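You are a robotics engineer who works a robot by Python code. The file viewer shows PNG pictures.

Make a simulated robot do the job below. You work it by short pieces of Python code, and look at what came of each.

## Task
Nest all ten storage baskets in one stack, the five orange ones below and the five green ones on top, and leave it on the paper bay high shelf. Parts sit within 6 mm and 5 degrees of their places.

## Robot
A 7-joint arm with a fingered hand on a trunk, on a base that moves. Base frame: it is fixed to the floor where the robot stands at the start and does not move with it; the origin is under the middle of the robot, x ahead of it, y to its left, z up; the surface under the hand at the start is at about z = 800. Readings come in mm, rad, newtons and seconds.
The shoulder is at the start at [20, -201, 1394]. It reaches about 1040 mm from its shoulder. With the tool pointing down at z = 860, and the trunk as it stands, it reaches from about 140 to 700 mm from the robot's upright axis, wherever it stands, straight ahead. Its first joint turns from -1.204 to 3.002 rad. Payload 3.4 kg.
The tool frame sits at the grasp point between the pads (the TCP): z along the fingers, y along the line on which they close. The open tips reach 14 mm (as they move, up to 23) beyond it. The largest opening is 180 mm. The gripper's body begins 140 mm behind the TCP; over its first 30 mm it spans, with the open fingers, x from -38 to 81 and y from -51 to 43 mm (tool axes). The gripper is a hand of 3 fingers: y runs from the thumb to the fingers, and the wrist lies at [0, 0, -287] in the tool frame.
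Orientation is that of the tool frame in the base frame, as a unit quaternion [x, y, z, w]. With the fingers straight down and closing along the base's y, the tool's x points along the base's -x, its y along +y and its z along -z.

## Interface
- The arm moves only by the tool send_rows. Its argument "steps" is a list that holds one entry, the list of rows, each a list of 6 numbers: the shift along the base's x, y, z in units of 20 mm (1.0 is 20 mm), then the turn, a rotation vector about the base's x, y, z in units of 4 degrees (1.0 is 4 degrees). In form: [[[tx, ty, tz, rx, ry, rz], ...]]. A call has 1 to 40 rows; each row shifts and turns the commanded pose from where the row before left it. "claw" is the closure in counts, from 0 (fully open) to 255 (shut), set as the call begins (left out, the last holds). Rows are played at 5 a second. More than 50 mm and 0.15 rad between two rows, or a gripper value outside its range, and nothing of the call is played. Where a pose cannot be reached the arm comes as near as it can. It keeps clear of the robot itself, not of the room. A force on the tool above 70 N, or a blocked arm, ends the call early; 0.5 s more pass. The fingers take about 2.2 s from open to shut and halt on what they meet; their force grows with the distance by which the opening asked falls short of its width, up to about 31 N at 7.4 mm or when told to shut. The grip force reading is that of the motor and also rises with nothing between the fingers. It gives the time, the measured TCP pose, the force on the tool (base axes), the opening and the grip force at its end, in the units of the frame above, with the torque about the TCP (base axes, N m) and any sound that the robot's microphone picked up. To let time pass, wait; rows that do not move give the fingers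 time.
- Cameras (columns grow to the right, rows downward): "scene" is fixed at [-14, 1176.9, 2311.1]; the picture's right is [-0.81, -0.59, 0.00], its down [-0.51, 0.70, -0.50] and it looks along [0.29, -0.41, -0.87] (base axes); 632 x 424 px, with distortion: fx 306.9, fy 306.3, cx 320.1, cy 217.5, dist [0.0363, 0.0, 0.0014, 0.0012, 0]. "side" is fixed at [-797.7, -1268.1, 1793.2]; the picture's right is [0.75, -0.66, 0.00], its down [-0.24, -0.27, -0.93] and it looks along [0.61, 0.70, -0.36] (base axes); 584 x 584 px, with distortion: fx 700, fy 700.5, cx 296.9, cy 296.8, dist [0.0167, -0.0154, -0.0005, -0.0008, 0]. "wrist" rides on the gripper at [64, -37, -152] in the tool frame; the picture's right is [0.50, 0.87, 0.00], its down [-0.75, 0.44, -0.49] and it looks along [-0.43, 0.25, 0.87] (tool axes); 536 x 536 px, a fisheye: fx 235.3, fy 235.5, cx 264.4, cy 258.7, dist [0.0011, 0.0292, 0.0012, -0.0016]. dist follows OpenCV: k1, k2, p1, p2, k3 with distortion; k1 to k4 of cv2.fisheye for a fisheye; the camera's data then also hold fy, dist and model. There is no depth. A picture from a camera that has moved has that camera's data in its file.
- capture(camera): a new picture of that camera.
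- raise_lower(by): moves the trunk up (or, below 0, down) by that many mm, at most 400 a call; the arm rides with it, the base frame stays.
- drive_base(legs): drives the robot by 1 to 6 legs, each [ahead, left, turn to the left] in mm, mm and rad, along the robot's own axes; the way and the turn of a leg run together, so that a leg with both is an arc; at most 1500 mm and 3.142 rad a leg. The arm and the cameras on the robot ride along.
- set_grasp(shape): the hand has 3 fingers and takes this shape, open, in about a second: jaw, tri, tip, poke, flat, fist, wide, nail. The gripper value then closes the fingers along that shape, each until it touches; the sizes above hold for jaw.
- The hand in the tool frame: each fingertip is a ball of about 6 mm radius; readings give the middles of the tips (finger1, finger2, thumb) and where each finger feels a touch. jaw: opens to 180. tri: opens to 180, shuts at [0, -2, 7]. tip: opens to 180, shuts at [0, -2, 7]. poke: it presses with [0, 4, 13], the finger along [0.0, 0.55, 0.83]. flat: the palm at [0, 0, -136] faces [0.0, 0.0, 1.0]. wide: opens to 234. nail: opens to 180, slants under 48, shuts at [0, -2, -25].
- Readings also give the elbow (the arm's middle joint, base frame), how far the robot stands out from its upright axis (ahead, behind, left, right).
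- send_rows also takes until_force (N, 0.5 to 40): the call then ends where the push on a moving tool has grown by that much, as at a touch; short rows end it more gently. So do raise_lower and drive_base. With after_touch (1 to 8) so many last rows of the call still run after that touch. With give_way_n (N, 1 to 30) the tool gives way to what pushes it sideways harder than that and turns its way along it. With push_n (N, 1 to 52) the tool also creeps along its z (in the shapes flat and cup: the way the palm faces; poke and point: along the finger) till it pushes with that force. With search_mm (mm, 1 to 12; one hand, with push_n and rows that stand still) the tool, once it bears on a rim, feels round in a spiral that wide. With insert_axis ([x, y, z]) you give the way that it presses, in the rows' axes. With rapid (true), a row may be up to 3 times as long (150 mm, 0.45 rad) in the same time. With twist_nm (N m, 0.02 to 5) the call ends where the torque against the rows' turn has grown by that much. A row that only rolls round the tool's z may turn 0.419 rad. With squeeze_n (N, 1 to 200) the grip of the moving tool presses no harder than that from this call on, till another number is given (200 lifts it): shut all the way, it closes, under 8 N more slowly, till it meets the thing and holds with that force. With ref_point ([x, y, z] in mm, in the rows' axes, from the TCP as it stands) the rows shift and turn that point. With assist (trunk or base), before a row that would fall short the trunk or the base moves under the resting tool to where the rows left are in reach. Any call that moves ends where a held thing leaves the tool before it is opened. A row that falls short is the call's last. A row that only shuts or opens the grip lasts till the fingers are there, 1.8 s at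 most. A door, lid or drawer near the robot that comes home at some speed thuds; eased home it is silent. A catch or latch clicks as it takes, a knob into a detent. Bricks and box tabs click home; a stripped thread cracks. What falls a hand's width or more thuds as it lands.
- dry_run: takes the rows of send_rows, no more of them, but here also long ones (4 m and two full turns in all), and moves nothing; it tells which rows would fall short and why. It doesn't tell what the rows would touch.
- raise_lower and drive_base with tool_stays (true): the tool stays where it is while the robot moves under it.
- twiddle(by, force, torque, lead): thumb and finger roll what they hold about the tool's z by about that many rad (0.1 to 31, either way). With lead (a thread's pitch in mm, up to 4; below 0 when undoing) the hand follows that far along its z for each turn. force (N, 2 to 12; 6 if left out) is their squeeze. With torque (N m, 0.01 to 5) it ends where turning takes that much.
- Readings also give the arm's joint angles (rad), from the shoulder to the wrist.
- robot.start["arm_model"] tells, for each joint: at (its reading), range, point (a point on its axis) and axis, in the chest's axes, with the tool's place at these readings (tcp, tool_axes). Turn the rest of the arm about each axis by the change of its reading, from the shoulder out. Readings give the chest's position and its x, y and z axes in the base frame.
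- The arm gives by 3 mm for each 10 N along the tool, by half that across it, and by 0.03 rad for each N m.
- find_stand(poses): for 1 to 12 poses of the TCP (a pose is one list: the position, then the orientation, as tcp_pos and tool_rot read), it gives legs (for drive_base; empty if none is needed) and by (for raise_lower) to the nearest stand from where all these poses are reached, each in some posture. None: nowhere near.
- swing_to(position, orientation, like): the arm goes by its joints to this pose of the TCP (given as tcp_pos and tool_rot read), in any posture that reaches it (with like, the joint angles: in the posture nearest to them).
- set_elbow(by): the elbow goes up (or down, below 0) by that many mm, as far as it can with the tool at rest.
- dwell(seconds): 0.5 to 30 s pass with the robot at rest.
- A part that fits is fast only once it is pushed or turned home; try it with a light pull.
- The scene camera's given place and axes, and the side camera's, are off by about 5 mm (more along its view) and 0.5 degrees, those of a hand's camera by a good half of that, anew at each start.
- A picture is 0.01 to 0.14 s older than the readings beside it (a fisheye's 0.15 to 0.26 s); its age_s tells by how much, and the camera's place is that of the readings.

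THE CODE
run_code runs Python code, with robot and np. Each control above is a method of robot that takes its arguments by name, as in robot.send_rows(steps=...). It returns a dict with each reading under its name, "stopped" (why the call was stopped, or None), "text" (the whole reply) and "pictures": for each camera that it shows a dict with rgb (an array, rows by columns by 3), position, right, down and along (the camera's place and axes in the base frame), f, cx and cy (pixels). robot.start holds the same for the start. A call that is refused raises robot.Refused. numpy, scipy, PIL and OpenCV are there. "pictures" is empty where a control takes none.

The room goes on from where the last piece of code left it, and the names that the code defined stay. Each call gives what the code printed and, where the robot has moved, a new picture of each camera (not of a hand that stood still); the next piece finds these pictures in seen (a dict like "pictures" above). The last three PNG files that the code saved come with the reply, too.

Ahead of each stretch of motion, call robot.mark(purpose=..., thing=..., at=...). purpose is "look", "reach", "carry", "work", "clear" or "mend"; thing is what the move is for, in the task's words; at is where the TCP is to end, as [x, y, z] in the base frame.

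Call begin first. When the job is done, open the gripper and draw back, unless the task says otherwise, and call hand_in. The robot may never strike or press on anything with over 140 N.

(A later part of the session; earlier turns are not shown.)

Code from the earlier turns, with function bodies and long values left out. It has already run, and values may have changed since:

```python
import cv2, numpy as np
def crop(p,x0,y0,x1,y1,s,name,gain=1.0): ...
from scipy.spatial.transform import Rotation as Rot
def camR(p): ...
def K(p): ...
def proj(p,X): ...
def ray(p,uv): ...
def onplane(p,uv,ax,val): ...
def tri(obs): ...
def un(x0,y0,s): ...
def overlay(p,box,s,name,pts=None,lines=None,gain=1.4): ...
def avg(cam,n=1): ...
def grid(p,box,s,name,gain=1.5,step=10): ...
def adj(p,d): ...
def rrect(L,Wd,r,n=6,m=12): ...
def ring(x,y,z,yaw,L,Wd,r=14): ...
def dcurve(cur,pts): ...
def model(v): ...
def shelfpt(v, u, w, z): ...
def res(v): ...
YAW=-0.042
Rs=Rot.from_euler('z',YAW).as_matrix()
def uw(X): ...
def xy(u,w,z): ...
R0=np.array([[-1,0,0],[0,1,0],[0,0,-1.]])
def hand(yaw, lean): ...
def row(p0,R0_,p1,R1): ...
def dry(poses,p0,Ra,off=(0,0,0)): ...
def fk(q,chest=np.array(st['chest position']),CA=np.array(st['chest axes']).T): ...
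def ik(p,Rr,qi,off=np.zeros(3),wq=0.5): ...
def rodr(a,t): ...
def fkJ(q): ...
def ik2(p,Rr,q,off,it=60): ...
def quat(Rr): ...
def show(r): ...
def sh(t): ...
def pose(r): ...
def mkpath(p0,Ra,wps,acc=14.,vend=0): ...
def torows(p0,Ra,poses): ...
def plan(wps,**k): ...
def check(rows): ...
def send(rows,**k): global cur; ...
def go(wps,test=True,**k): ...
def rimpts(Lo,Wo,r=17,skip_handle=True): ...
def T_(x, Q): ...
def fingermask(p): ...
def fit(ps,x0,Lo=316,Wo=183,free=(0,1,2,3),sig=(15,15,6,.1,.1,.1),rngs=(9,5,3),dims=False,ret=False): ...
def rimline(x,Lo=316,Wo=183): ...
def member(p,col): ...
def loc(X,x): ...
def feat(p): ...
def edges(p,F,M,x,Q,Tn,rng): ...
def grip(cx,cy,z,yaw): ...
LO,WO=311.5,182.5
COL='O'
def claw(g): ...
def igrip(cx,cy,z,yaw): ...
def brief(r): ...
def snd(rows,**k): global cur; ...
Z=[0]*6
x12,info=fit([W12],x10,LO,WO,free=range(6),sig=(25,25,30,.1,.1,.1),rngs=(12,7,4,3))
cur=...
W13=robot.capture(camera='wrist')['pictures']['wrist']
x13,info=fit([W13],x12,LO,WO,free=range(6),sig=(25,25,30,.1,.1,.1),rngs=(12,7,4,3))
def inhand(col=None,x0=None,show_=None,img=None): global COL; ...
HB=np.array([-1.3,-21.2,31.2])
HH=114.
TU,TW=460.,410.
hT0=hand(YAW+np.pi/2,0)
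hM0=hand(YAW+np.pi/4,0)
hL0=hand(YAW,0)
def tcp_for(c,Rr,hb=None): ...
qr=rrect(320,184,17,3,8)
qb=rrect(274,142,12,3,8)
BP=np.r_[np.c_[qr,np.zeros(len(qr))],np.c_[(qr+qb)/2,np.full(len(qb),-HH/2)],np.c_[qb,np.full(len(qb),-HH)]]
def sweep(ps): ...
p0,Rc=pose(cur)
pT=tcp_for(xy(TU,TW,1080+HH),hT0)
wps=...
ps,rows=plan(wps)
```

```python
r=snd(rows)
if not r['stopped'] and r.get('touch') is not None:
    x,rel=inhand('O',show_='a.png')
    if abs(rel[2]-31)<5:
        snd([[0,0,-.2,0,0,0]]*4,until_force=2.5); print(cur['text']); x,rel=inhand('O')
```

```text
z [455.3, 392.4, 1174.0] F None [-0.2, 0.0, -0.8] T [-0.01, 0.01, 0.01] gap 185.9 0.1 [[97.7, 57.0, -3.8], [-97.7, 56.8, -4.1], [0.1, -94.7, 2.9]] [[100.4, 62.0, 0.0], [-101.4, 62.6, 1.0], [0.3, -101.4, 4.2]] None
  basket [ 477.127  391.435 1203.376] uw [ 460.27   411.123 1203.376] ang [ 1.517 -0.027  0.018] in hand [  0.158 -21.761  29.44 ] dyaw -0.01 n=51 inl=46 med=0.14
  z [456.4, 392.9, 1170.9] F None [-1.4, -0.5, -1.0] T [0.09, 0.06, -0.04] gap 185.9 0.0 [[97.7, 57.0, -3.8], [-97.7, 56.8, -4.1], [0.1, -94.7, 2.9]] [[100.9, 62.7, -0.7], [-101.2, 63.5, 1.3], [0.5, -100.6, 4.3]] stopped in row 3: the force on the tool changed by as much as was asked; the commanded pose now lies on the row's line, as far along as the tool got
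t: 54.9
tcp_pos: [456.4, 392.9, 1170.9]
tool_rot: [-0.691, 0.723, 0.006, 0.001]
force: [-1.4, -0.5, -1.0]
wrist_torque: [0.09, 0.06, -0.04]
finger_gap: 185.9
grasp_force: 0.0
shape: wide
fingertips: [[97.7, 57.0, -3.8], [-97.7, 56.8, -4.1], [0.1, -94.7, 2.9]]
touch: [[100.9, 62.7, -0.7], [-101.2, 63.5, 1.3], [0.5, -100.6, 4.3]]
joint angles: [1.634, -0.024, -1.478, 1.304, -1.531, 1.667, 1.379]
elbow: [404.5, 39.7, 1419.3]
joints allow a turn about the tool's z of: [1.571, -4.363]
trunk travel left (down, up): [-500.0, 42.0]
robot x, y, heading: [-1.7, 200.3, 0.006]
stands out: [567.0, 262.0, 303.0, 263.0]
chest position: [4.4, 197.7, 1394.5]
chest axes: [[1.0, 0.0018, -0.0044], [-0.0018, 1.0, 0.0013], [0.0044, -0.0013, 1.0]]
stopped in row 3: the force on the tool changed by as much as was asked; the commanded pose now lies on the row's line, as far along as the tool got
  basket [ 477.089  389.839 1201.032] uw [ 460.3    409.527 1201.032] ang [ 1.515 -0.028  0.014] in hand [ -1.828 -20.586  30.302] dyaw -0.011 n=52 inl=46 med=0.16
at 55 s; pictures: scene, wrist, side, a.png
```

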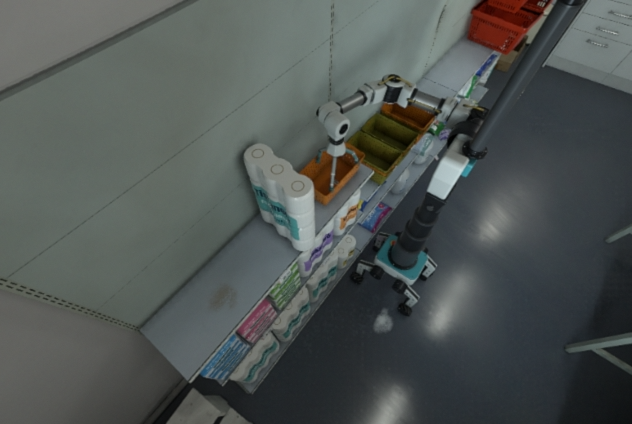

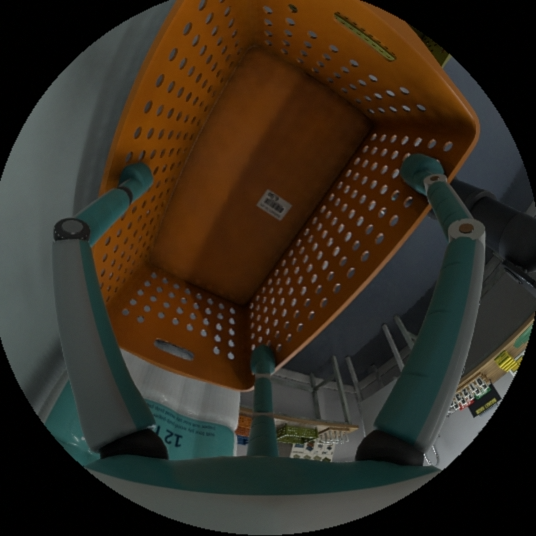

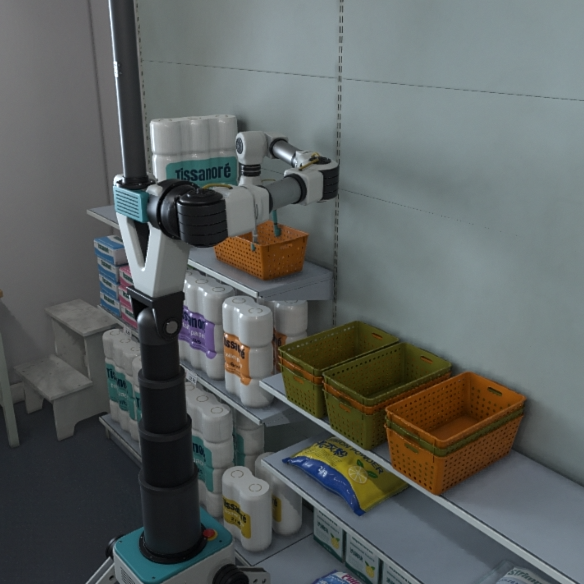

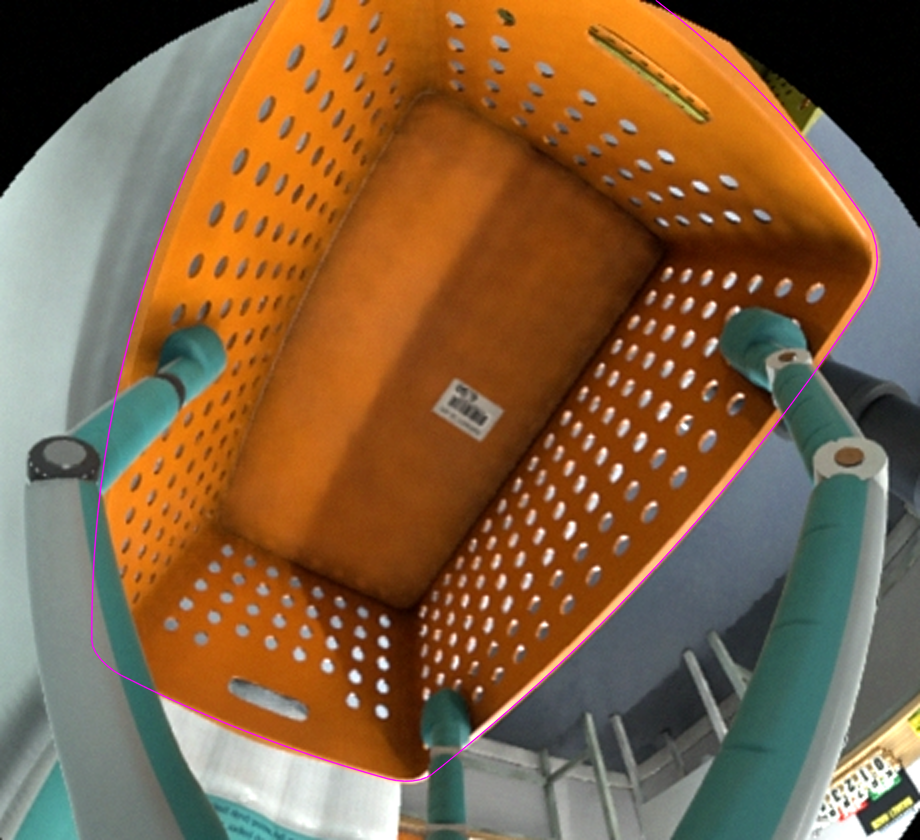

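```python
snd([[0,0,-.12,0,0,0]]*2+[Z]*2); x,rel=inhand('O')
robot.mark(purpose='clear',thing='first orange basket',at=[float(a) for a in pose(cur)[0]+[0,0,70]])
snd([Z]*2,claw=claw(155)); x,rel=inhand('O',show_='a.png')
```

```text
z [456.5, 392.5, 1169.4] F [1.1, -0.98, 6.0] [1.4, -1.1, 6.2] T [0.38, 0.28, -0.06] gap 185.6 0.1 [[98.8, 56.2, -4.5], [-97.7, 56.8, -4.1], [0.1, -94.7, 2.9]] [[102.0, 63.5, 1.4], [-100.6, 62.6, 0.0], [0.0, -100.4, 3.3]] None
  basket [ 477.789  389.92  1198.679] uw [ 460.996  409.637 1198.679] ang [ 1.515 -0.021  0.001] in hand [ -1.021 -21.085  29.522] dyaw -0.007 n=51 inl=47 med=0.21
  z [455.6, 392.9, 1166.6] F [0.4, -0.14, 1.71] [1.0, 0.1, -0.9] T [-0.02, 0.02, -0.02] gap 158.4 0.7 [[75.5, 45.0, 7.5], [-75.9, 43.5, 7.0], [-0.3, -84.5, 6.8]] None None
  basket [ 476.103  391.234 1197.341] uw [ 459.256  410.88  1197.341] ang [ 1.516 -0.002  0.004] in hand [ -0.665 -20.509  30.775] dyaw -0.012 n=50 inl=45 med=0.17
at 59 s; pictures: scene, wrist, side, a.png
```

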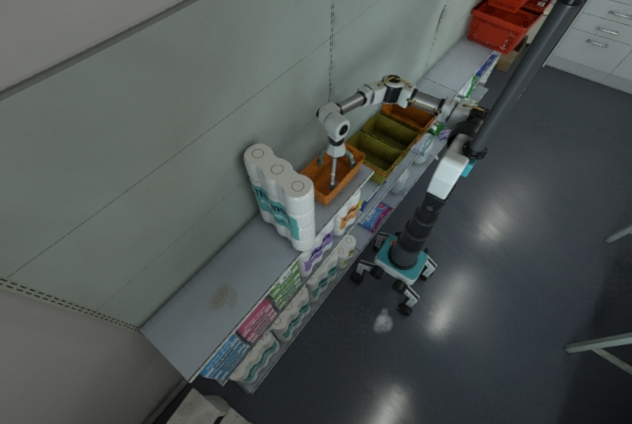

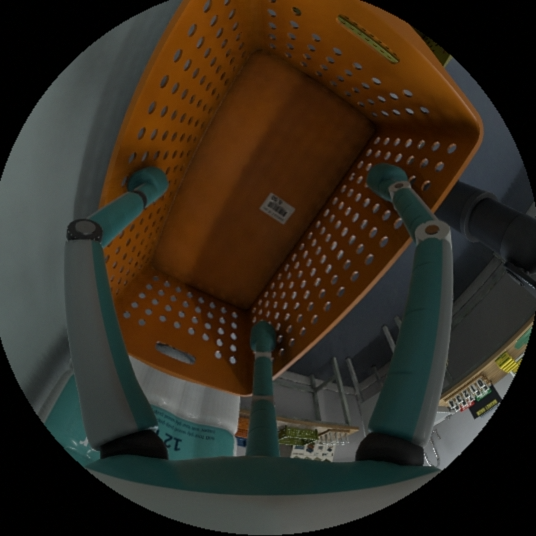

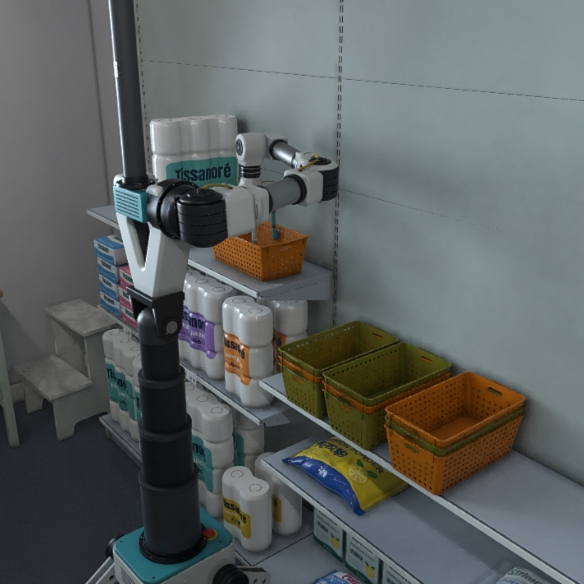

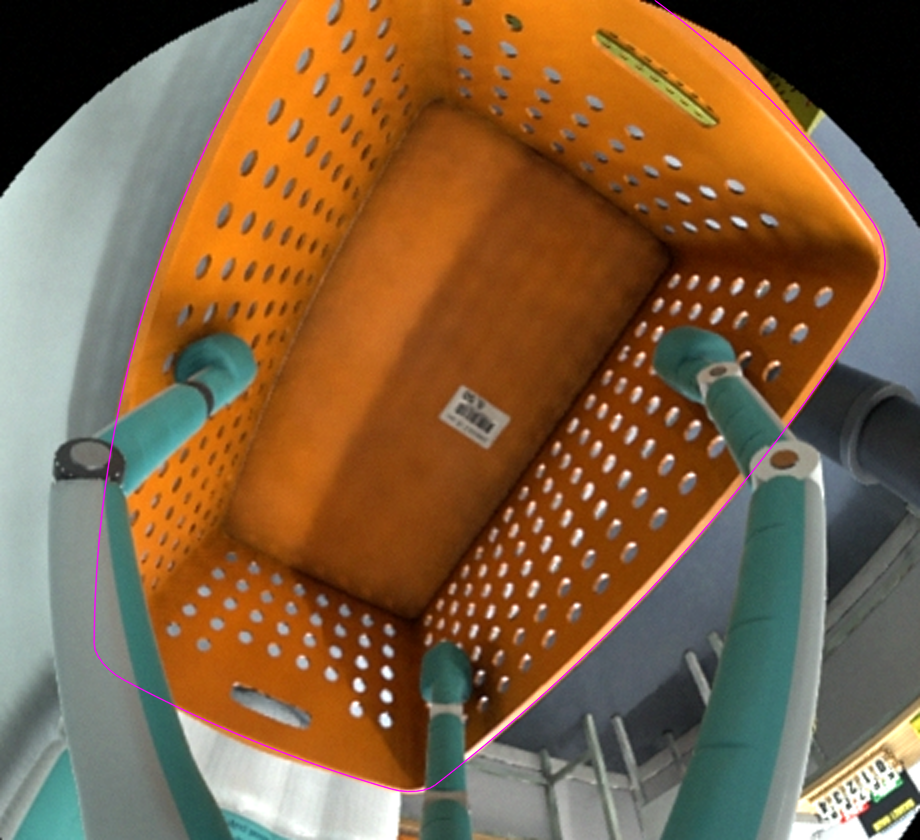

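```python
xT=x.copy(); xT[4:]=0; print(xT)
p0,Rc=pose(cur)
base=[(p0+[0,0,75],Rc),(xy(410,150,1240),hM0),(xy(452,-382,1040),hL0),(xy(452,-382,929),hL0),(xy(452,-382,884),hL0),(xy(445,-382,1040),hL0)]
print(sh(dry(base,p0,Rc)['text']))
for u,w in((445,-585),(435,-578)):
  for dz in (0,40,80,120,160):
    seq=[(a+[0,0,dz],b) for a,b in base+[(xy(u,w,1020),hL0),(xy(u,w,884),hL0)]]
    print(u,w,dz,sh(dry(seq,p0,Rc)['text']))
```

```text
[ 476.103  391.234 1197.341    1.516    0.       0.   ]
every row is in reach
445 -585 0 would fall short: row 8 (row 8: joint 4 at its end (1 is at the shoulder); short by 34.0 mm and 0.0 rad; another posture of the arm reaches the last pose; with assist the robot looks for a place from which the rows are in reach)
445 -585 40 every row is in reach
445 -585 80 every row is in reach
445 -585 120 every row is in reach
445 -585 160 every row is in reach
435 -578 0 every row is in reach
435 -578 40 every row is in reach
435 -578 80 every row is in reach
435 -578 120 every row is in reach
435 -578 160 every row is in reach
at 59 s; pictures: scene, wrist, side
```

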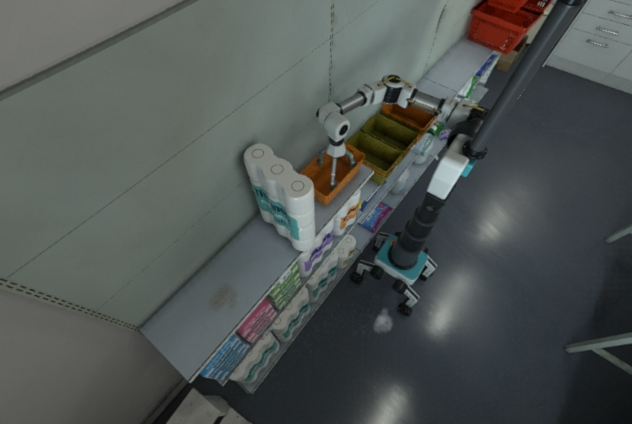

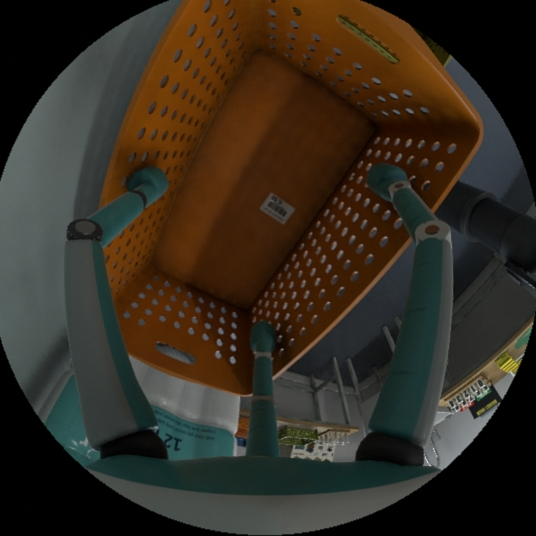

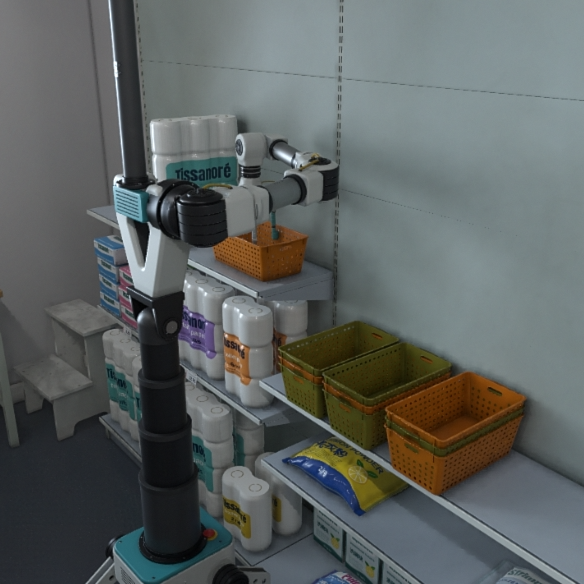

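```python
PITCH=22.7; DEPTH=32.; YOFF=23.
ST={'A':dict(x=np.array([451.,-8.,960.,-.035,0,0]),c=list('GOG')),'B':dict(x=np.array([443.5,-196.5,960.,-.041,0,0]),c=list('GOG')),'C':dict(x=np.array([433.5,-422.5,960.,-.047,0,0]),c=list('OGO')),'T':dict(x=xT.copy(),c=['O'])}
NAME={'O':'orange basket','G':'green basket'}
fl=lambda a:[float(t) for t in a]
def run(wps,tail=0,**k):
    ps,rows=plan(wps); rows=rows+[Z]*tail
    assert len(rows)<=40,len(rows)
    ok,t=check(rows)
    if not ok: raise RuntimeError(t)
    r=snd(rows,**k)
    if r['stopped']: raise RuntimeError(r['stopped'])
    return r
def reach(s):
    global COL
    x=ST[s]['x']; COL=ST[s]['c'][-1]
    pg,Rg=igrip(x[0],x[1],x[2]-DEPTH,x[3]); p0,Rc=pose(cur)
    robot.mark(purpose='reach',thing=NAME[COL],at=fl(pg))
    if uw(p0)[1]>250:   # from the high shelf
        zt=p0[2]+DEPTH+48; w=uw(pg)[1]
        top=max(ST[k]['x'][2] for k in ST if k!='T' and ST[k]['c'])
        wps=[(p0+[0,0,zt-p0[2]],Rc,35,30),(xy(425,110,zt-5),hand(YAW+.45,0),70,45),(np.r_[pg[:2],top+(110 if w>-50 else 65)],Rg,55,45),(pg,Rg,0,25)]
    else:
        top=max(ST[k]['x'][2] for k in ST if k!='T' and ST[k]['c'])
        wps=[(np.r_[p0[:2],top+50],Rc,40,30),(np.r_[pg[:2],top+50],Rg,40,40),(pg,Rg,0,25)]
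    run(wps)
    x1,info=fit([robot.capture(camera='wrist')['pictures']['wrist']],x,LO,WO,sig=(15,15,8,.1,.1,.1),rngs=(14,8,4,3)); print('  seen',x1,info,'moved',x1[:4]-x[:4])
    return x1,info
def spread(s,x1):
    ST[s]['x']=x1.copy()
    pg,Rg=igrip(x1[0],x1[1],x1[2]-DEPTH,x1[3]); p0,Rc=pose(cur); d=row(p0,Rc,pg,Rg); print('  fix',pg-p0)
    assert np.linalg.norm(pg-p0)<14
    if np.linalg.norm(pg-p0)<1.5 and abs(d[5])<.2: d=Z
    snd([d,Z,Z,Z],claw=claw(215))
x1,info=reach('C'); spread('C',x1); print(cur['t']); inhand(show_='a.png')
```

```text
z [433.7, -400.0, 925.9] F None [-0.1, -0.6, 0.1] T [-0.02, 0.04, 0.02] gap 154.5 0.0 [[73.2, 42.2, 6.9], [-72.7, 41.9, 6.1], [-0.3, -84.5, 6.8]] None None
  seen [ 428.707 -421.026  960.402   -0.046    0.       0.   ] n=41 inl=37 med=0.27 moved [-4.793  1.474  0.402  0.001]
  fix [-3.945  1.95   2.502]
  z [430.4, -398.3, 928.3] F [0.11, 0.82, -0.65] [-0.2, 0.1, 0.5] T [-0.04, 0.03, -0.01] gap 216.2 11.1 [[88.7, 49.2, 0.9], [-86.9, 49.7, -0.1], [0.1, -101.0, 0.7]] None None
66.9
  basket [ 454.42  -415.548  955.068] uw [ 471.467 -396.102  955.068] ang [-0.061 -0.035  0.024] in hand [ 24.722 -16.171  26.802] dyaw -0.019 n=35 inl=28 med=0.28
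at 67 s; pictures: scene, wrist, side, a.png
```

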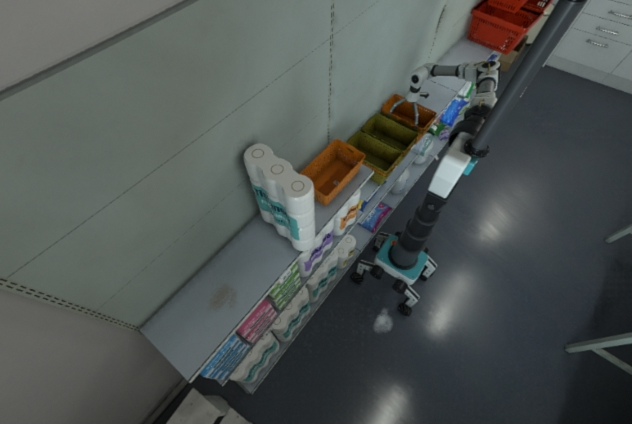

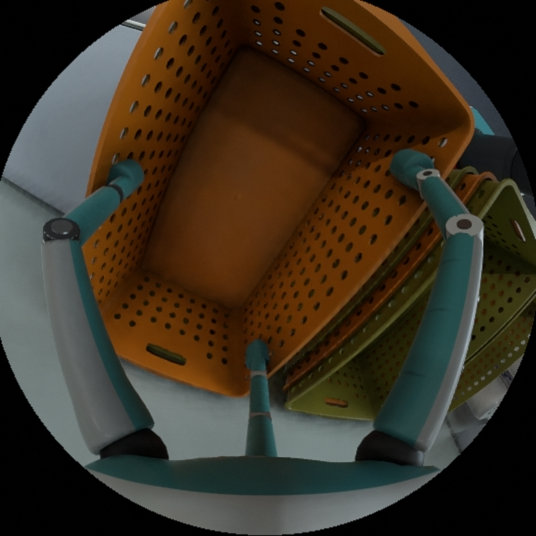

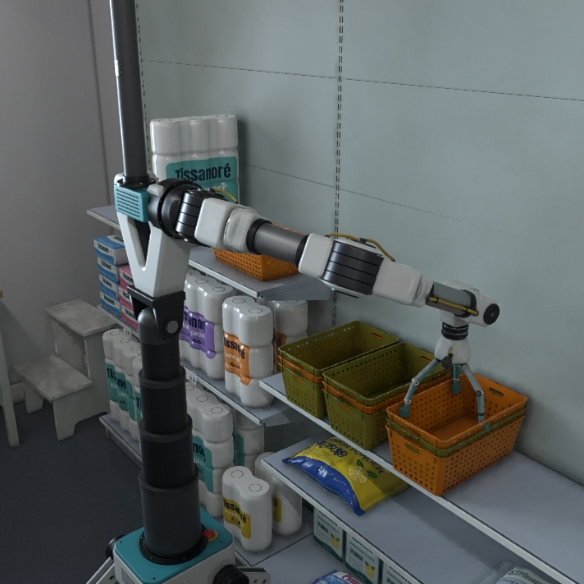

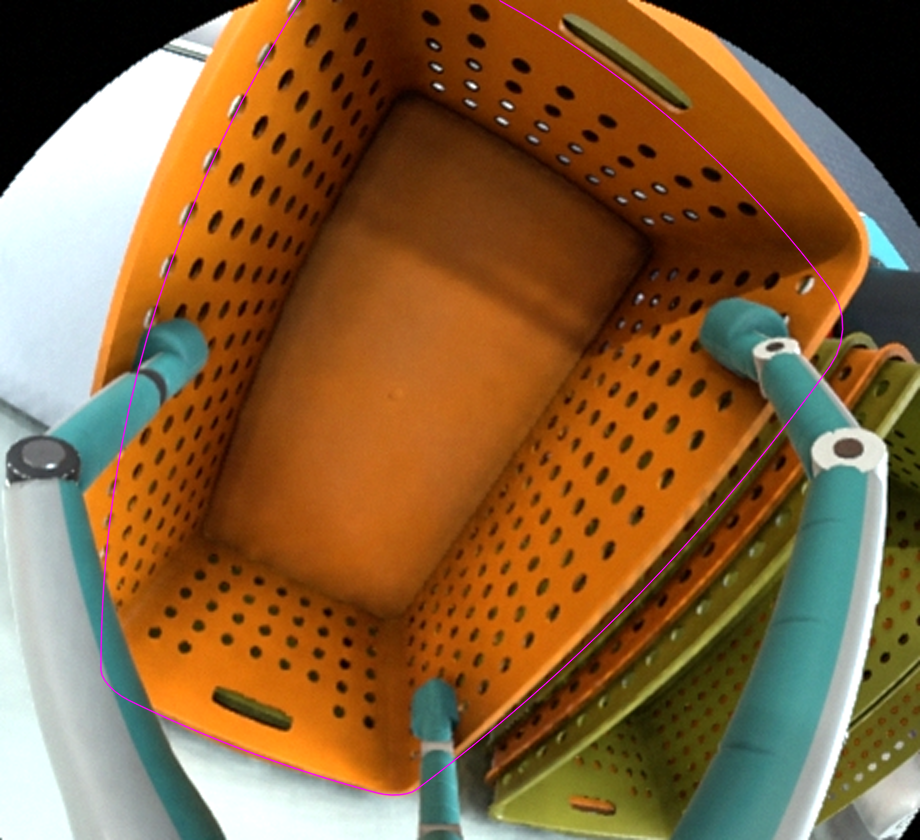

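```python
print(cur['text'])
for i in range(3):
    cur=robot.dwell(seconds=0.5); print(cur['t'],end=''); brief(cur)
inhand(show_='a.png',x0=np.array([-1,-25,32.]))
```

```text
t: 66.9
tcp_pos: [430.4, -398.3, 928.3]
tool_rot: [0.021, 1.0, 0.001, 0.0]
force: [-0.2, 0.1, 0.5]
mean force: [0.11, 0.82, -0.65]
wrist_torque: [-0.04, 0.03, -0.01]
finger_gap: 216.2
grasp_force: 11.1
shape: wide
fingertips: [[88.7, 49.2, 0.9], [-86.9, 49.7, -0.1], [0.1, -101.0, 0.7]]
joint angles: [1.213, 1.424, -1.642, 1.29, -1.504, 1.145, 1.471]
elbow: [101.3, -375.9, 1366.5]
joints allow a turn about the tool's z of: [1.396, -4.363]
trunk travel left (down, up): [-500.0, 42.0]
robot x, y, heading: [-1.6, 200.3, 0.006]
stands out: [531.0, 261.0, 259.0, 709.0]
chest position: [3.0, 191.3, 1398.2]
chest axes: [[1.0, 0.0017, -0.0028], [-0.0017, 1.0, 0.0067], [0.0028, -0.0067, 1.0]]
67.4  z [430.4, -398.5, 928.5] F [0.22, -0.26, -0.06] [0.1, -1.4, 0.8] T [-0.04, 0.03, -0.01] gap 212.8 0.2 [[92.5, 49.3, -0.3], [-92.7, 48.9, -0.1], [0.3, -101.2, 1.0]] [[95.1, 54.1, 4.6], [-95.6, 55.3, 3.9], [-0.1, -108.4, 5.2]] None
67.9  z [430.4, -398.4, 928.7] F [0.24, -0.53, 0.65] [-0.1, -0.1, 0.2] T [-0.09, 0.02, 0.0] gap 212.5 0.1 [[95.6, 49.8, -0.5], [-95.7, 49.6, -0.7], [0.3, -101.2, 1.0]] [[99.4, 55.6, 2.7], [-98.0, 56.0, 3.3], [0.4, -106.6, 4.8]] None
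68.5  z [430.4, -398.5, 928.7] F [-0.53, -0.52, 1.25] [0.1, 0.2, 1.2] T [-0.17, 0.08, 0.01] gap 212.9 0.1 [[96.0, 50.7, -2.1], [-97.2, 49.9, -2.2], [0.1, -100.7, 2.0]] [[98.3, 55.2, 2.6], [-97.7, 56.4, 3.9], [-0.6, -107.1, 5.4]] None
  basket [ 430.804 -425.295  961.078] uw [ 448.282 -406.831  961.078] ang [-0.049 -0.01   0.002] in hand [  1.533 -26.948  32.217] dyaw -0.007 n=47 inl=46 med=0.14
at 68 s; pictures: scene, wrist, side, a.png
```

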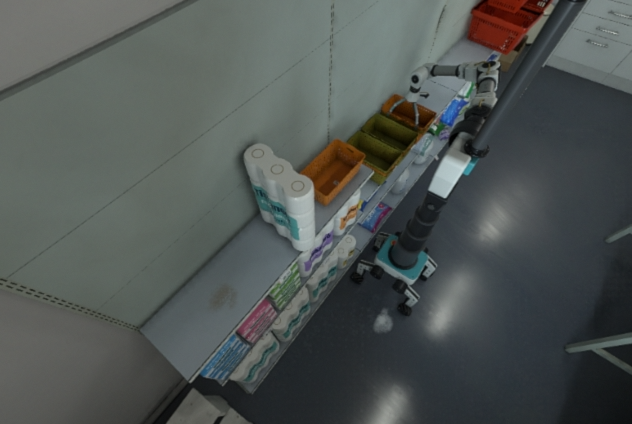

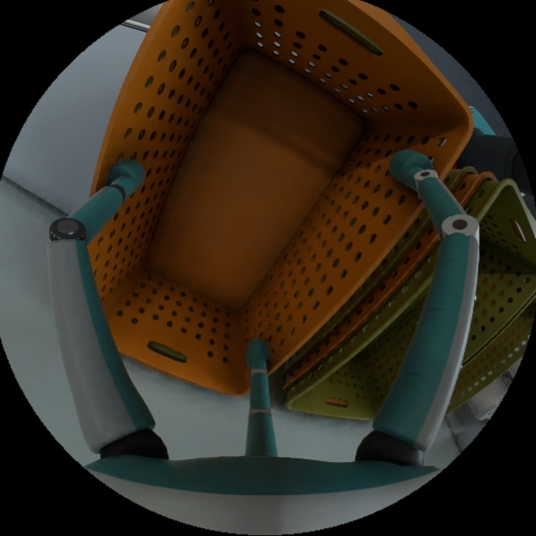

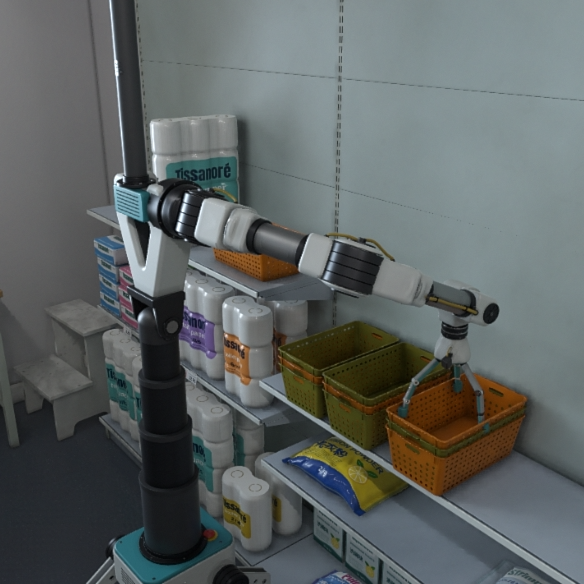

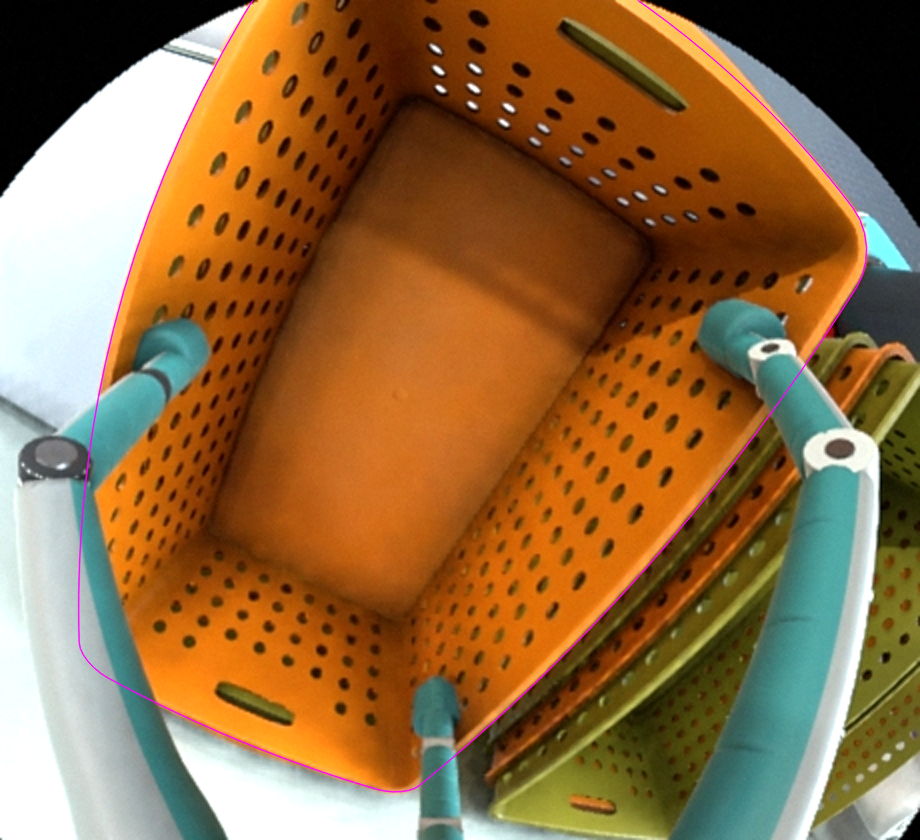

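```python
HB=np.array([1.,-26.,32.])
def stacktop(keys): return max([ST[k]['x'][2] for k in keys if k in ST and ST[k]['c']]+[800.])
def lift_wps(s):
    p0,Rc=pose(cur); return p0,Rc
def carry_wps(s,zsrc):
    """from the source stack to 40 mm above the seat in T; zsrc: rim height of the basket as it sat"""
    p0,Rc=pose(cur); xt=ST['T']['x']; Rr=hand(xt[3],0)
    seat=tcp_for([xt[0],xt[1],xt[2]+PITCH],Rr)
    zo=zsrc-PITCH+HH+12-HB[2]          # tcp height at which it is out of its stack
    zo=max(zo,stacktop('ABCD')+HH+12-HB[2]) if s!='A' else zo
    zh=xt[2]+HH+22-HB[2]               # tcp height at which it clears the T stack
    u0,w0,_=uw(p0)
    wps=[(xy(u0-9,w0,zo+25),Rc,28,28)]
    if w0<-100: wps+=[(xy(405,min(-20,w0+230),zh-15),hand(YAW+(.25 if w0<-250 else .1),0),90,42)]
    else: wps+=[(xy(405,w0+15,zh+5),hand(YAW+.08,0),60,42)]
    wps+=[(xy(385,225,zh+8),hand(YAW+.95,0),90,42),(np.r_[seat[:2],zh+4],Rr,22,36),(seat+[0,0,40],Rr,0,20)]
    return wps,seat
def sweep2(ps,skip=None):
    """least clearances of the held basket along a path"""
    o=[]
    for p,Rr in ps:
        Rh=Rr@R0.T; X=(p+(BP+HB)@Rh.T); U=X@Rs
        d=np.c_[np.maximum(325-U[:,0],0),np.maximum(225-U[:,1],0),np.maximum(U[:,2]-1080,0)]
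        rr=[*uw(p),612-U[:,0].max(),np.linalg.norm(d,axis=1).min(),np.hypot(X[:,0],X[:,1]-195).min()]
        for k in 'ABCDT':
            if k in ST and ST[k]['c']:
                l=loc(X,ST[k]['x']); e=np.c_[np.maximum(np.abs(l[:,0])-160,0),np.maximum(np.abs(l[:,1])-92,0),np.maximum(l[:,2]-2,0)]; rr.append(np.linalg.norm(e,axis=1).min())
            else: rr.append(999)
        o.append(rr)
    print('u w z | wall hshelf mast | A B C D T'); print(np.round(o).astype(int))
def taken(s):
    c=ST[s]['c'].pop(); z=ST[s]['x'][2]; ST[s]['x'][2]-=PITCH; return c,z
robot.mark(purpose='carry',thing='orange basket',at=fl(tcp_for(ST['T']['x'][:3]+[0,0,PITCH],hand(ST['T']['x'][3],0))))
ST['C']['x'][:2]=[430.8,-425.3]
p0,Rc=pose(cur)
run([(p0+[-1,0,35],Rc,0,18)],tail=2); x,rel=inhand(x0=np.array([1,-26,32.]))
assert abs(rel[2]-32)<5 and cur['mean force'][2]>-1.9
HB=rel; held,zs=taken('C')
wps,seat=carry_wps('C',zs); ps,rows=plan(wps); sweep2(ps); print(len(rows),check(rows))
```

```text
z [429.6, -398.4, 963.1] F [-0.26, -0.97, -1.3] [0.0, -0.8, -0.8] T [-0.08, 0.01, -0.01] gap 185.4 0.0 [[97.9, 57.3, -3.3], [-98.8, 56.0, -3.2], [-0.2, -95.7, 3.3]] [[100.9, 63.3, 0.5], [-102.4, 61.8, 1.6], [-0.3, -100.8, 6.0]] None
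  basket [ 429.81  -419.086  994.649] uw [ 447.028 -400.67   994.649] ang [-0.049  0.004  0.   ] in hand [  1.081 -20.785  31.466] dyaw -0.007 n=49 inl=46 med=0.23
u w z | wall hshelf mast | A B C D T
[[ 445 -380  973    6  534  590  230   50    0  999  558]
 [ 443 -380  995    7  534  589  236   50    0  999  558]
 [ 441 -380 1023   10  534  588  240   60    0  999  558]
 [ 439 -380 1050   12  534  587  245   61   28  999  558]
 [ 436 -374 1080   14  527  580  245   64   57  999  551]
 [ 432 -348 1109   15  500  559  223   68   86  999  522]
 [ 428 -317 1136   17  470  534  201   91  114  999  487]
 [ 424 -287 1163   18  442  509  187  119  141  999  451]
 [ 420 -257 1191   20  412  485  183  146  169  999  417]
 [ 416 -226 1218   22  385  461  189  173  196  999  385]
 [ 411 -195 1244   23  355  437  204  200  222  999  355]
 [ 408 -160 1266   25  323  412  221  221  246  999  321]
 [ 404 -122 1281   25  287  387  237  237  267  999  279]
 [ 401  -82 1290   24  249  363  246  246  286  999  235]
 [ 399  -42 1294   24  211  341  249  249  303  999  190]
 [ 397   -1 1296   25  178  321  251  252  322  999  143]
 [ 395   40 1299   27  153  302  254  254  345  999   97]
 [ 393   81 1301   30  140  286  257  257  370  999   52]
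 [ 390  122 1304   35  141  273  259  264  398  999   22]
 [ 389  163 1306   39  143  264  261  277  428  999   24]
 [ 390  202 1307   42  145  263  263  293  458  999   26]
 [ 395  240 1308   44  146  270  264  312  488  999   26]
 [ 401  277 1308   45  146  283  264  334  519  999   27]
 [ 410  311 1308   47  145  303  269  358  551  999   26]
 [ 420  345 1307   50  145  328  278  384  584  999   25]
 [ 430  379 1307   54  144  354  293  414  619  999   25]
 [ 438  407 1298   58  135  378  303  436  646  999   16]
 [ 438  410 1277   59  114  381  288  427  641  999    0]
 [ 438  410 1257   59   95  381  272  417  633  999    0]
 [ 438  410 1238   59   76  381  258  408  627  999    0]
 [ 438  410 1229   59   66  381  250  403  623  999    0]]
31 (True, 'every row is in reach')
at 71 s; pictures: scene, wrist, side
```

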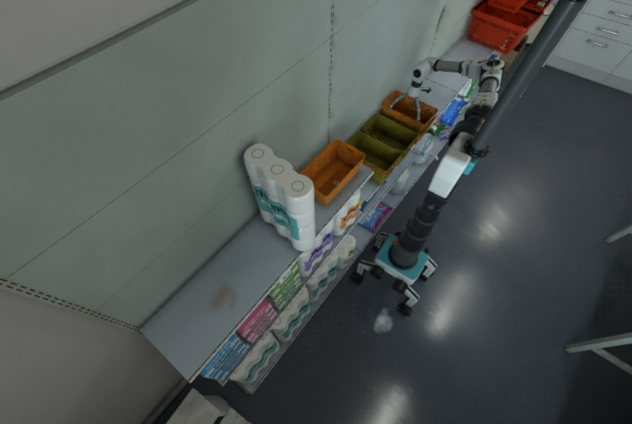

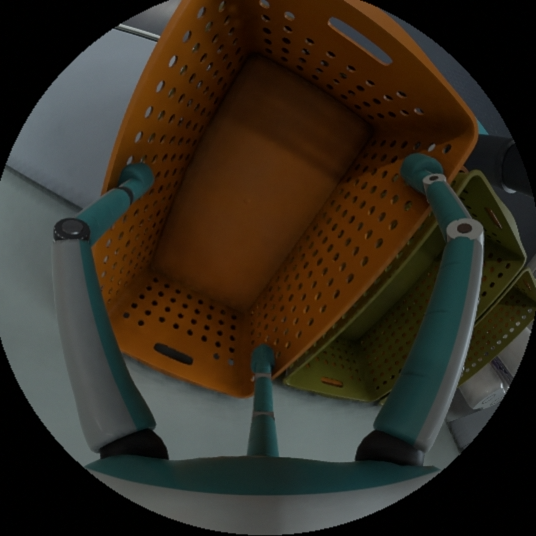

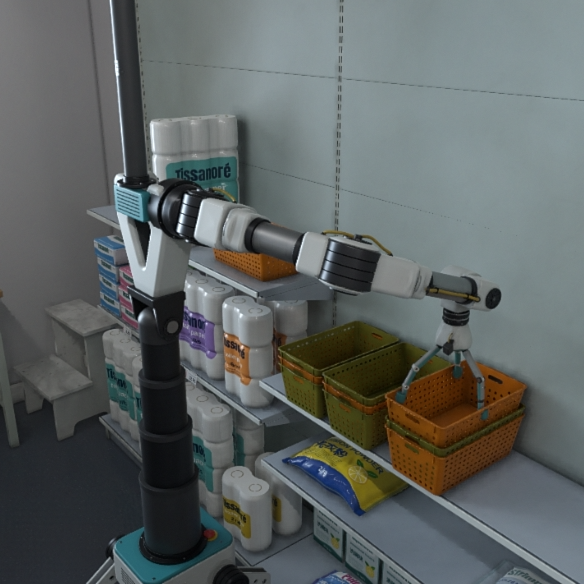

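```python
def seat_in(dst,col,target=None,show_=None):
    """the basket hangs about 40 mm over its seat: measure, trim, lower by touch, let go"""
    x,rel=inhand(col)
    assert np.linalg.norm(rel-HB)<9, 'basket has moved in the hand'
    t=target if target is not None else ST[dst]['x']+[0,0,PITCH,0,0,0]
    p0,Rc=pose(cur); d=t[:3]-x[:3]; dy=t[3]-x[3]; print('  to go',d,round(dy,3))
    Rr=Rot.from_euler('z',dy).as_matrix()@Rc
    ps,rows=plan([(p0+d+[0,0,6],Rr,0,14)]); r=snd(rows); assert not r['stopped']
    snd([[0,0,-.17,0,0,0]]*3,until_force=3.)
    x,rel=inhand(col); print('  off seat',x[:4]-t[:4])
    return x,t
def letgo(dst,col,show_='a.png'):
    robot.mark(purpose='clear',thing=NAME[col],at=fl(pose(cur)[0]+[0,0,80]))
    snd([Z]*2,claw=claw(155)); x,rel=inhand(col,show_=show_)
    if dst in ST and ST[dst]['c']: print('  step',x[:4]-ST[dst]['x'][:4])
    xx=x.copy(); xx[4:]=0
    ST.setdefault(dst,dict(c=[])); ST[dst]['x']=xx; ST[dst]['c'].append(col)
    return x
r=snd(rows); assert not r['stopped']
x,t=seat_in('T','O')
if abs(x[2]-t[2])<5: letgo('T','O')
```

```text
z [456.5, 392.0, 1229.7] F None [0.2, -0.1, -2.3] T [0.02, 0.03, -0.02] gap 185.2 0.1 [[98.9, 57.4, -4.7], [-100.1, 56.4, -4.8], [-0.2, -95.7, 3.3]] [[101.3, 63.4, 0.7], [-102.2, 62.7, -0.2], [-0.5, -101.0, 5.5]] None
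  basket [ 476.707  392.769 1258.671] uw [ 459.795  412.438 1258.671] ang [ 1.504  0.014 -0.001] in hand [  2.084 -19.917  29.107] dyaw -0.007 n=44 inl=41 med=0.16
  to go [ -0.605  -1.535 -38.631] 0.012
  z [454.7, 390.7, 1196.3] F None [-0.5, 0.3, -0.7] T [-0.02, -0.01, 0.02] gap 185.6 0.1 [[97.7, 57.4, -4.6], [-97.9, 56.7, -4.9], [0.1, -95.6, 2.2]] [[101.5, 63.6, 1.5], [-101.3, 63.0, -0.3], [0.1, -101.6, 5.1]] None
  z [454.9, 390.1, 1190.5] F None [-0.5, -0.4, -1.1] T [0.21, 0.06, 0.03] gap 185.4 0.1 [[97.7, 57.4, -4.6], [-97.8, 57.1, -3.8], [0.1, -95.6, 2.2]] [[101.2, 62.8, 1.5], [-101.0, 63.1, 0.0], [0.1, -100.4, 5.2]] stopped in row 3: the force on the tool changed by as much as was asked; the commanded pose now lies on the row's line, as far along as the tool got
  basket [ 477.396  392.615 1218.549] uw [ 460.49   412.313 1218.549] ang [ 1.512  0.006 -0.   ] in hand [  3.687 -22.254  28.113] dyaw -0.007 n=52 inl=47 med=0.20
  off seat [ 1.294  1.38  -1.492 -0.004]
  z [455.1, 390.0, 1190.5] F [0.28, 0.2, 0.4] [0.4, 0.4, -0.4] T [-0.01, 0.0, 0.0] gap 158.0 9.2 [[75.3, 42.9, 7.1], [-74.5, 42.5, 7.4], [-0.3, -84.2, 7.0]] None None
  basket [ 474.686  392.577 1218.55 ] uw [ 457.784  412.161 1218.55 ] ang [1.51  0.003 0.002] in hand [  3.596 -19.344  28.105] dyaw -0.008 n=53 inl=47 med=0.21
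  step [-1.417  1.342 21.209 -0.006]
at 84 s; pictures: scene, wrist, side, a.png
```

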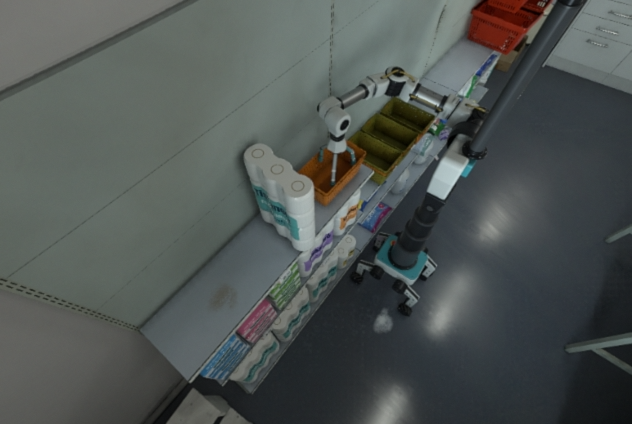

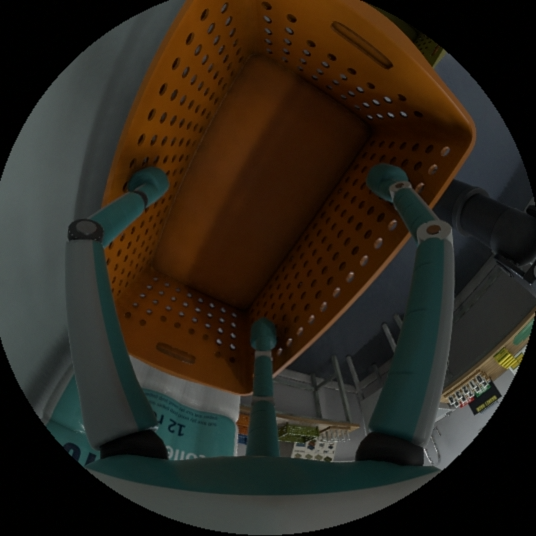

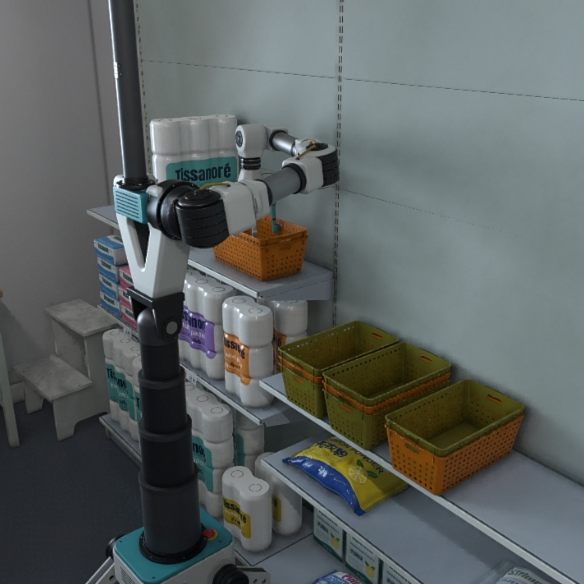

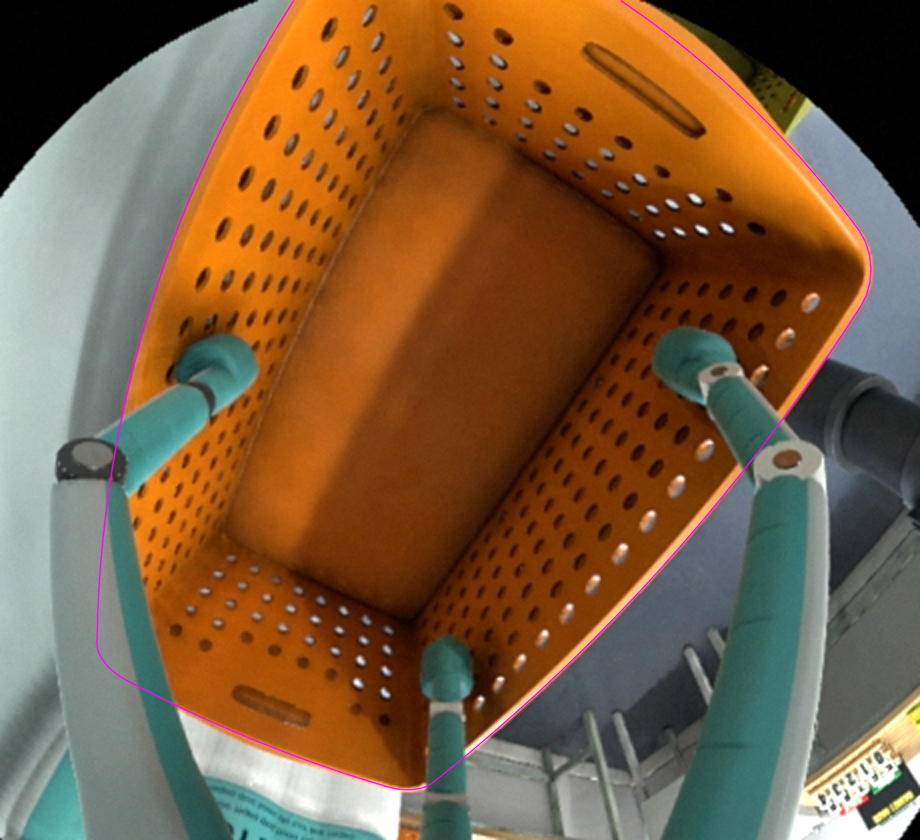

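```python
DEPTH=36.; YOFF=23.5; PITCH=22.5
def ntouch(): return len([t for t in (cur.get('touch') or []) if t is not None])
def spread(s,x1):
    global cur
    ST[s]['x']=x1.copy()
    pg,Rg=igrip(x1[0],x1[1],x1[2]-DEPTH,x1[3]); p0,Rc=pose(cur); d=row(p0,Rc,pg,Rg); print('  fix',pg-p0)
    assert np.linalg.norm(pg-p0)<14
    if np.linalg.norm(pg-p0)<2.5 and abs(d[5])<.25: d=Z
    snd([d]+[Z]*5,claw=claw(215))
    for i in range(3):
        if ntouch()==3: break
        cur=robot.dwell(seconds=0.5); brief(cur)
    assert ntouch()==3
def good(info):
    n=int(info.split()[0][2:]); i=int(info.split()[1][4:]); return n>=28 and i>=0.75*n
ST['C']['x'][:2]=[430.5,-422]
x1,info=reach('C'); assert good(info); spread('C',x1)
HB=np.array([1.,-21.,DEPTH-1]); held,zs=taken('C')
tD=np.r_[xy(447,-607,916),YAW,0,0]
pD=tcp_for(tD[:3],hL0); robot.mark(purpose='carry',thing='green basket',at=fl(pD))
p0,Rc=pose(cur); zo=ST['C']['x'][2]+HH+22-HB[2]
wps=[(np.r_[p0[:2]+[-7,0],zo+8],Rc,22,26),(np.r_[pD[:2],zo+8],hL0,22,32),(np.r_[pD[:2],pD[2]+40+70],hL0,0,20)]
ps,rows=plan(wps); sweep2(ps); print(len(rows),check(rows))
```

```text
z [431.7, -399.1, 901.4] F None [-0.1, 0.1, -0.1] T [0.02, 0.0, 0.02] gap 154.8 0.0 [[73.0, 41.6, 8.4], [-72.9, 41.9, 6.9], [-0.3, -84.2, 7.0]] None None
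  seen [ 431.41  -424.539  939.697   -0.049    0.       0.   ] n=39 inl=39 med=0.20 moved [ 0.91  -2.539  1.996 -0.004]
  fix [ 0.867 -1.967  2.297]
  z [432.1, -400.6, 904.3] F [0.01, 0.25, -0.48] [-1.2, -0.4, -0.1] T [0.02, 0.02, 0.02] gap 146.9 0.0 [[69.6, 40.1, 6.9], [-69.9, 40.5, 7.2], [0.0, -88.5, 4.9]] None None
  z [432.2, -400.4, 903.9] F [-0.22, -0.34, -0.66] [0.0, 0.3, -0.7] T [0.06, 0.02, -0.01] gap 209.8 0.0 [[92.7, 49.2, -0.3], [-93.7, 49.4, 0.0], [0.1, -100.0, 2.9]] [[95.8, 55.2, 4.9], [-95.1, 55.6, 4.9], [-0.1, -105.7, 6.6]] None
u w z | wall hshelf mast | A B C D T
[[ 448 -382  913    2  534  592  227   39    0  999  563]
 [ 447 -382  935    3  535  591  227   40    0  999  563]
 [ 445 -382  960    5  535  591  229   50    0  999  563]
 [ 444 -382  984    6  535  590  234   50    0  999  563]
 [ 443 -382 1009    8  535  589  240   57   11  999  563]
 [ 442 -401 1026    8  554  606  261   80   28  999  582]
 [ 443 -432 1026    8  585  633  291  109   28  999  613]
 [ 443 -463 1026    7  616  661  322  138   28  999  643]
 [ 444 -493 1026    7  647  688  353  168   28  999  673]
 [ 445 -524 1026    6  678  717  383  198   28  999  704]
 [ 445 -555 1026    6  708  745  413  228   29  999  734]
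 [ 446 -581 1020    5  735  770  438  254   39  999  761]
 [ 446 -586 1000    5  740  774  439  256   37  999  766]
 [ 446 -586  991    5  740  774  438  253   37  999  766]]
14 (True, 'every row is in reach')
at 93 s; pictures: scene, wrist, side
```

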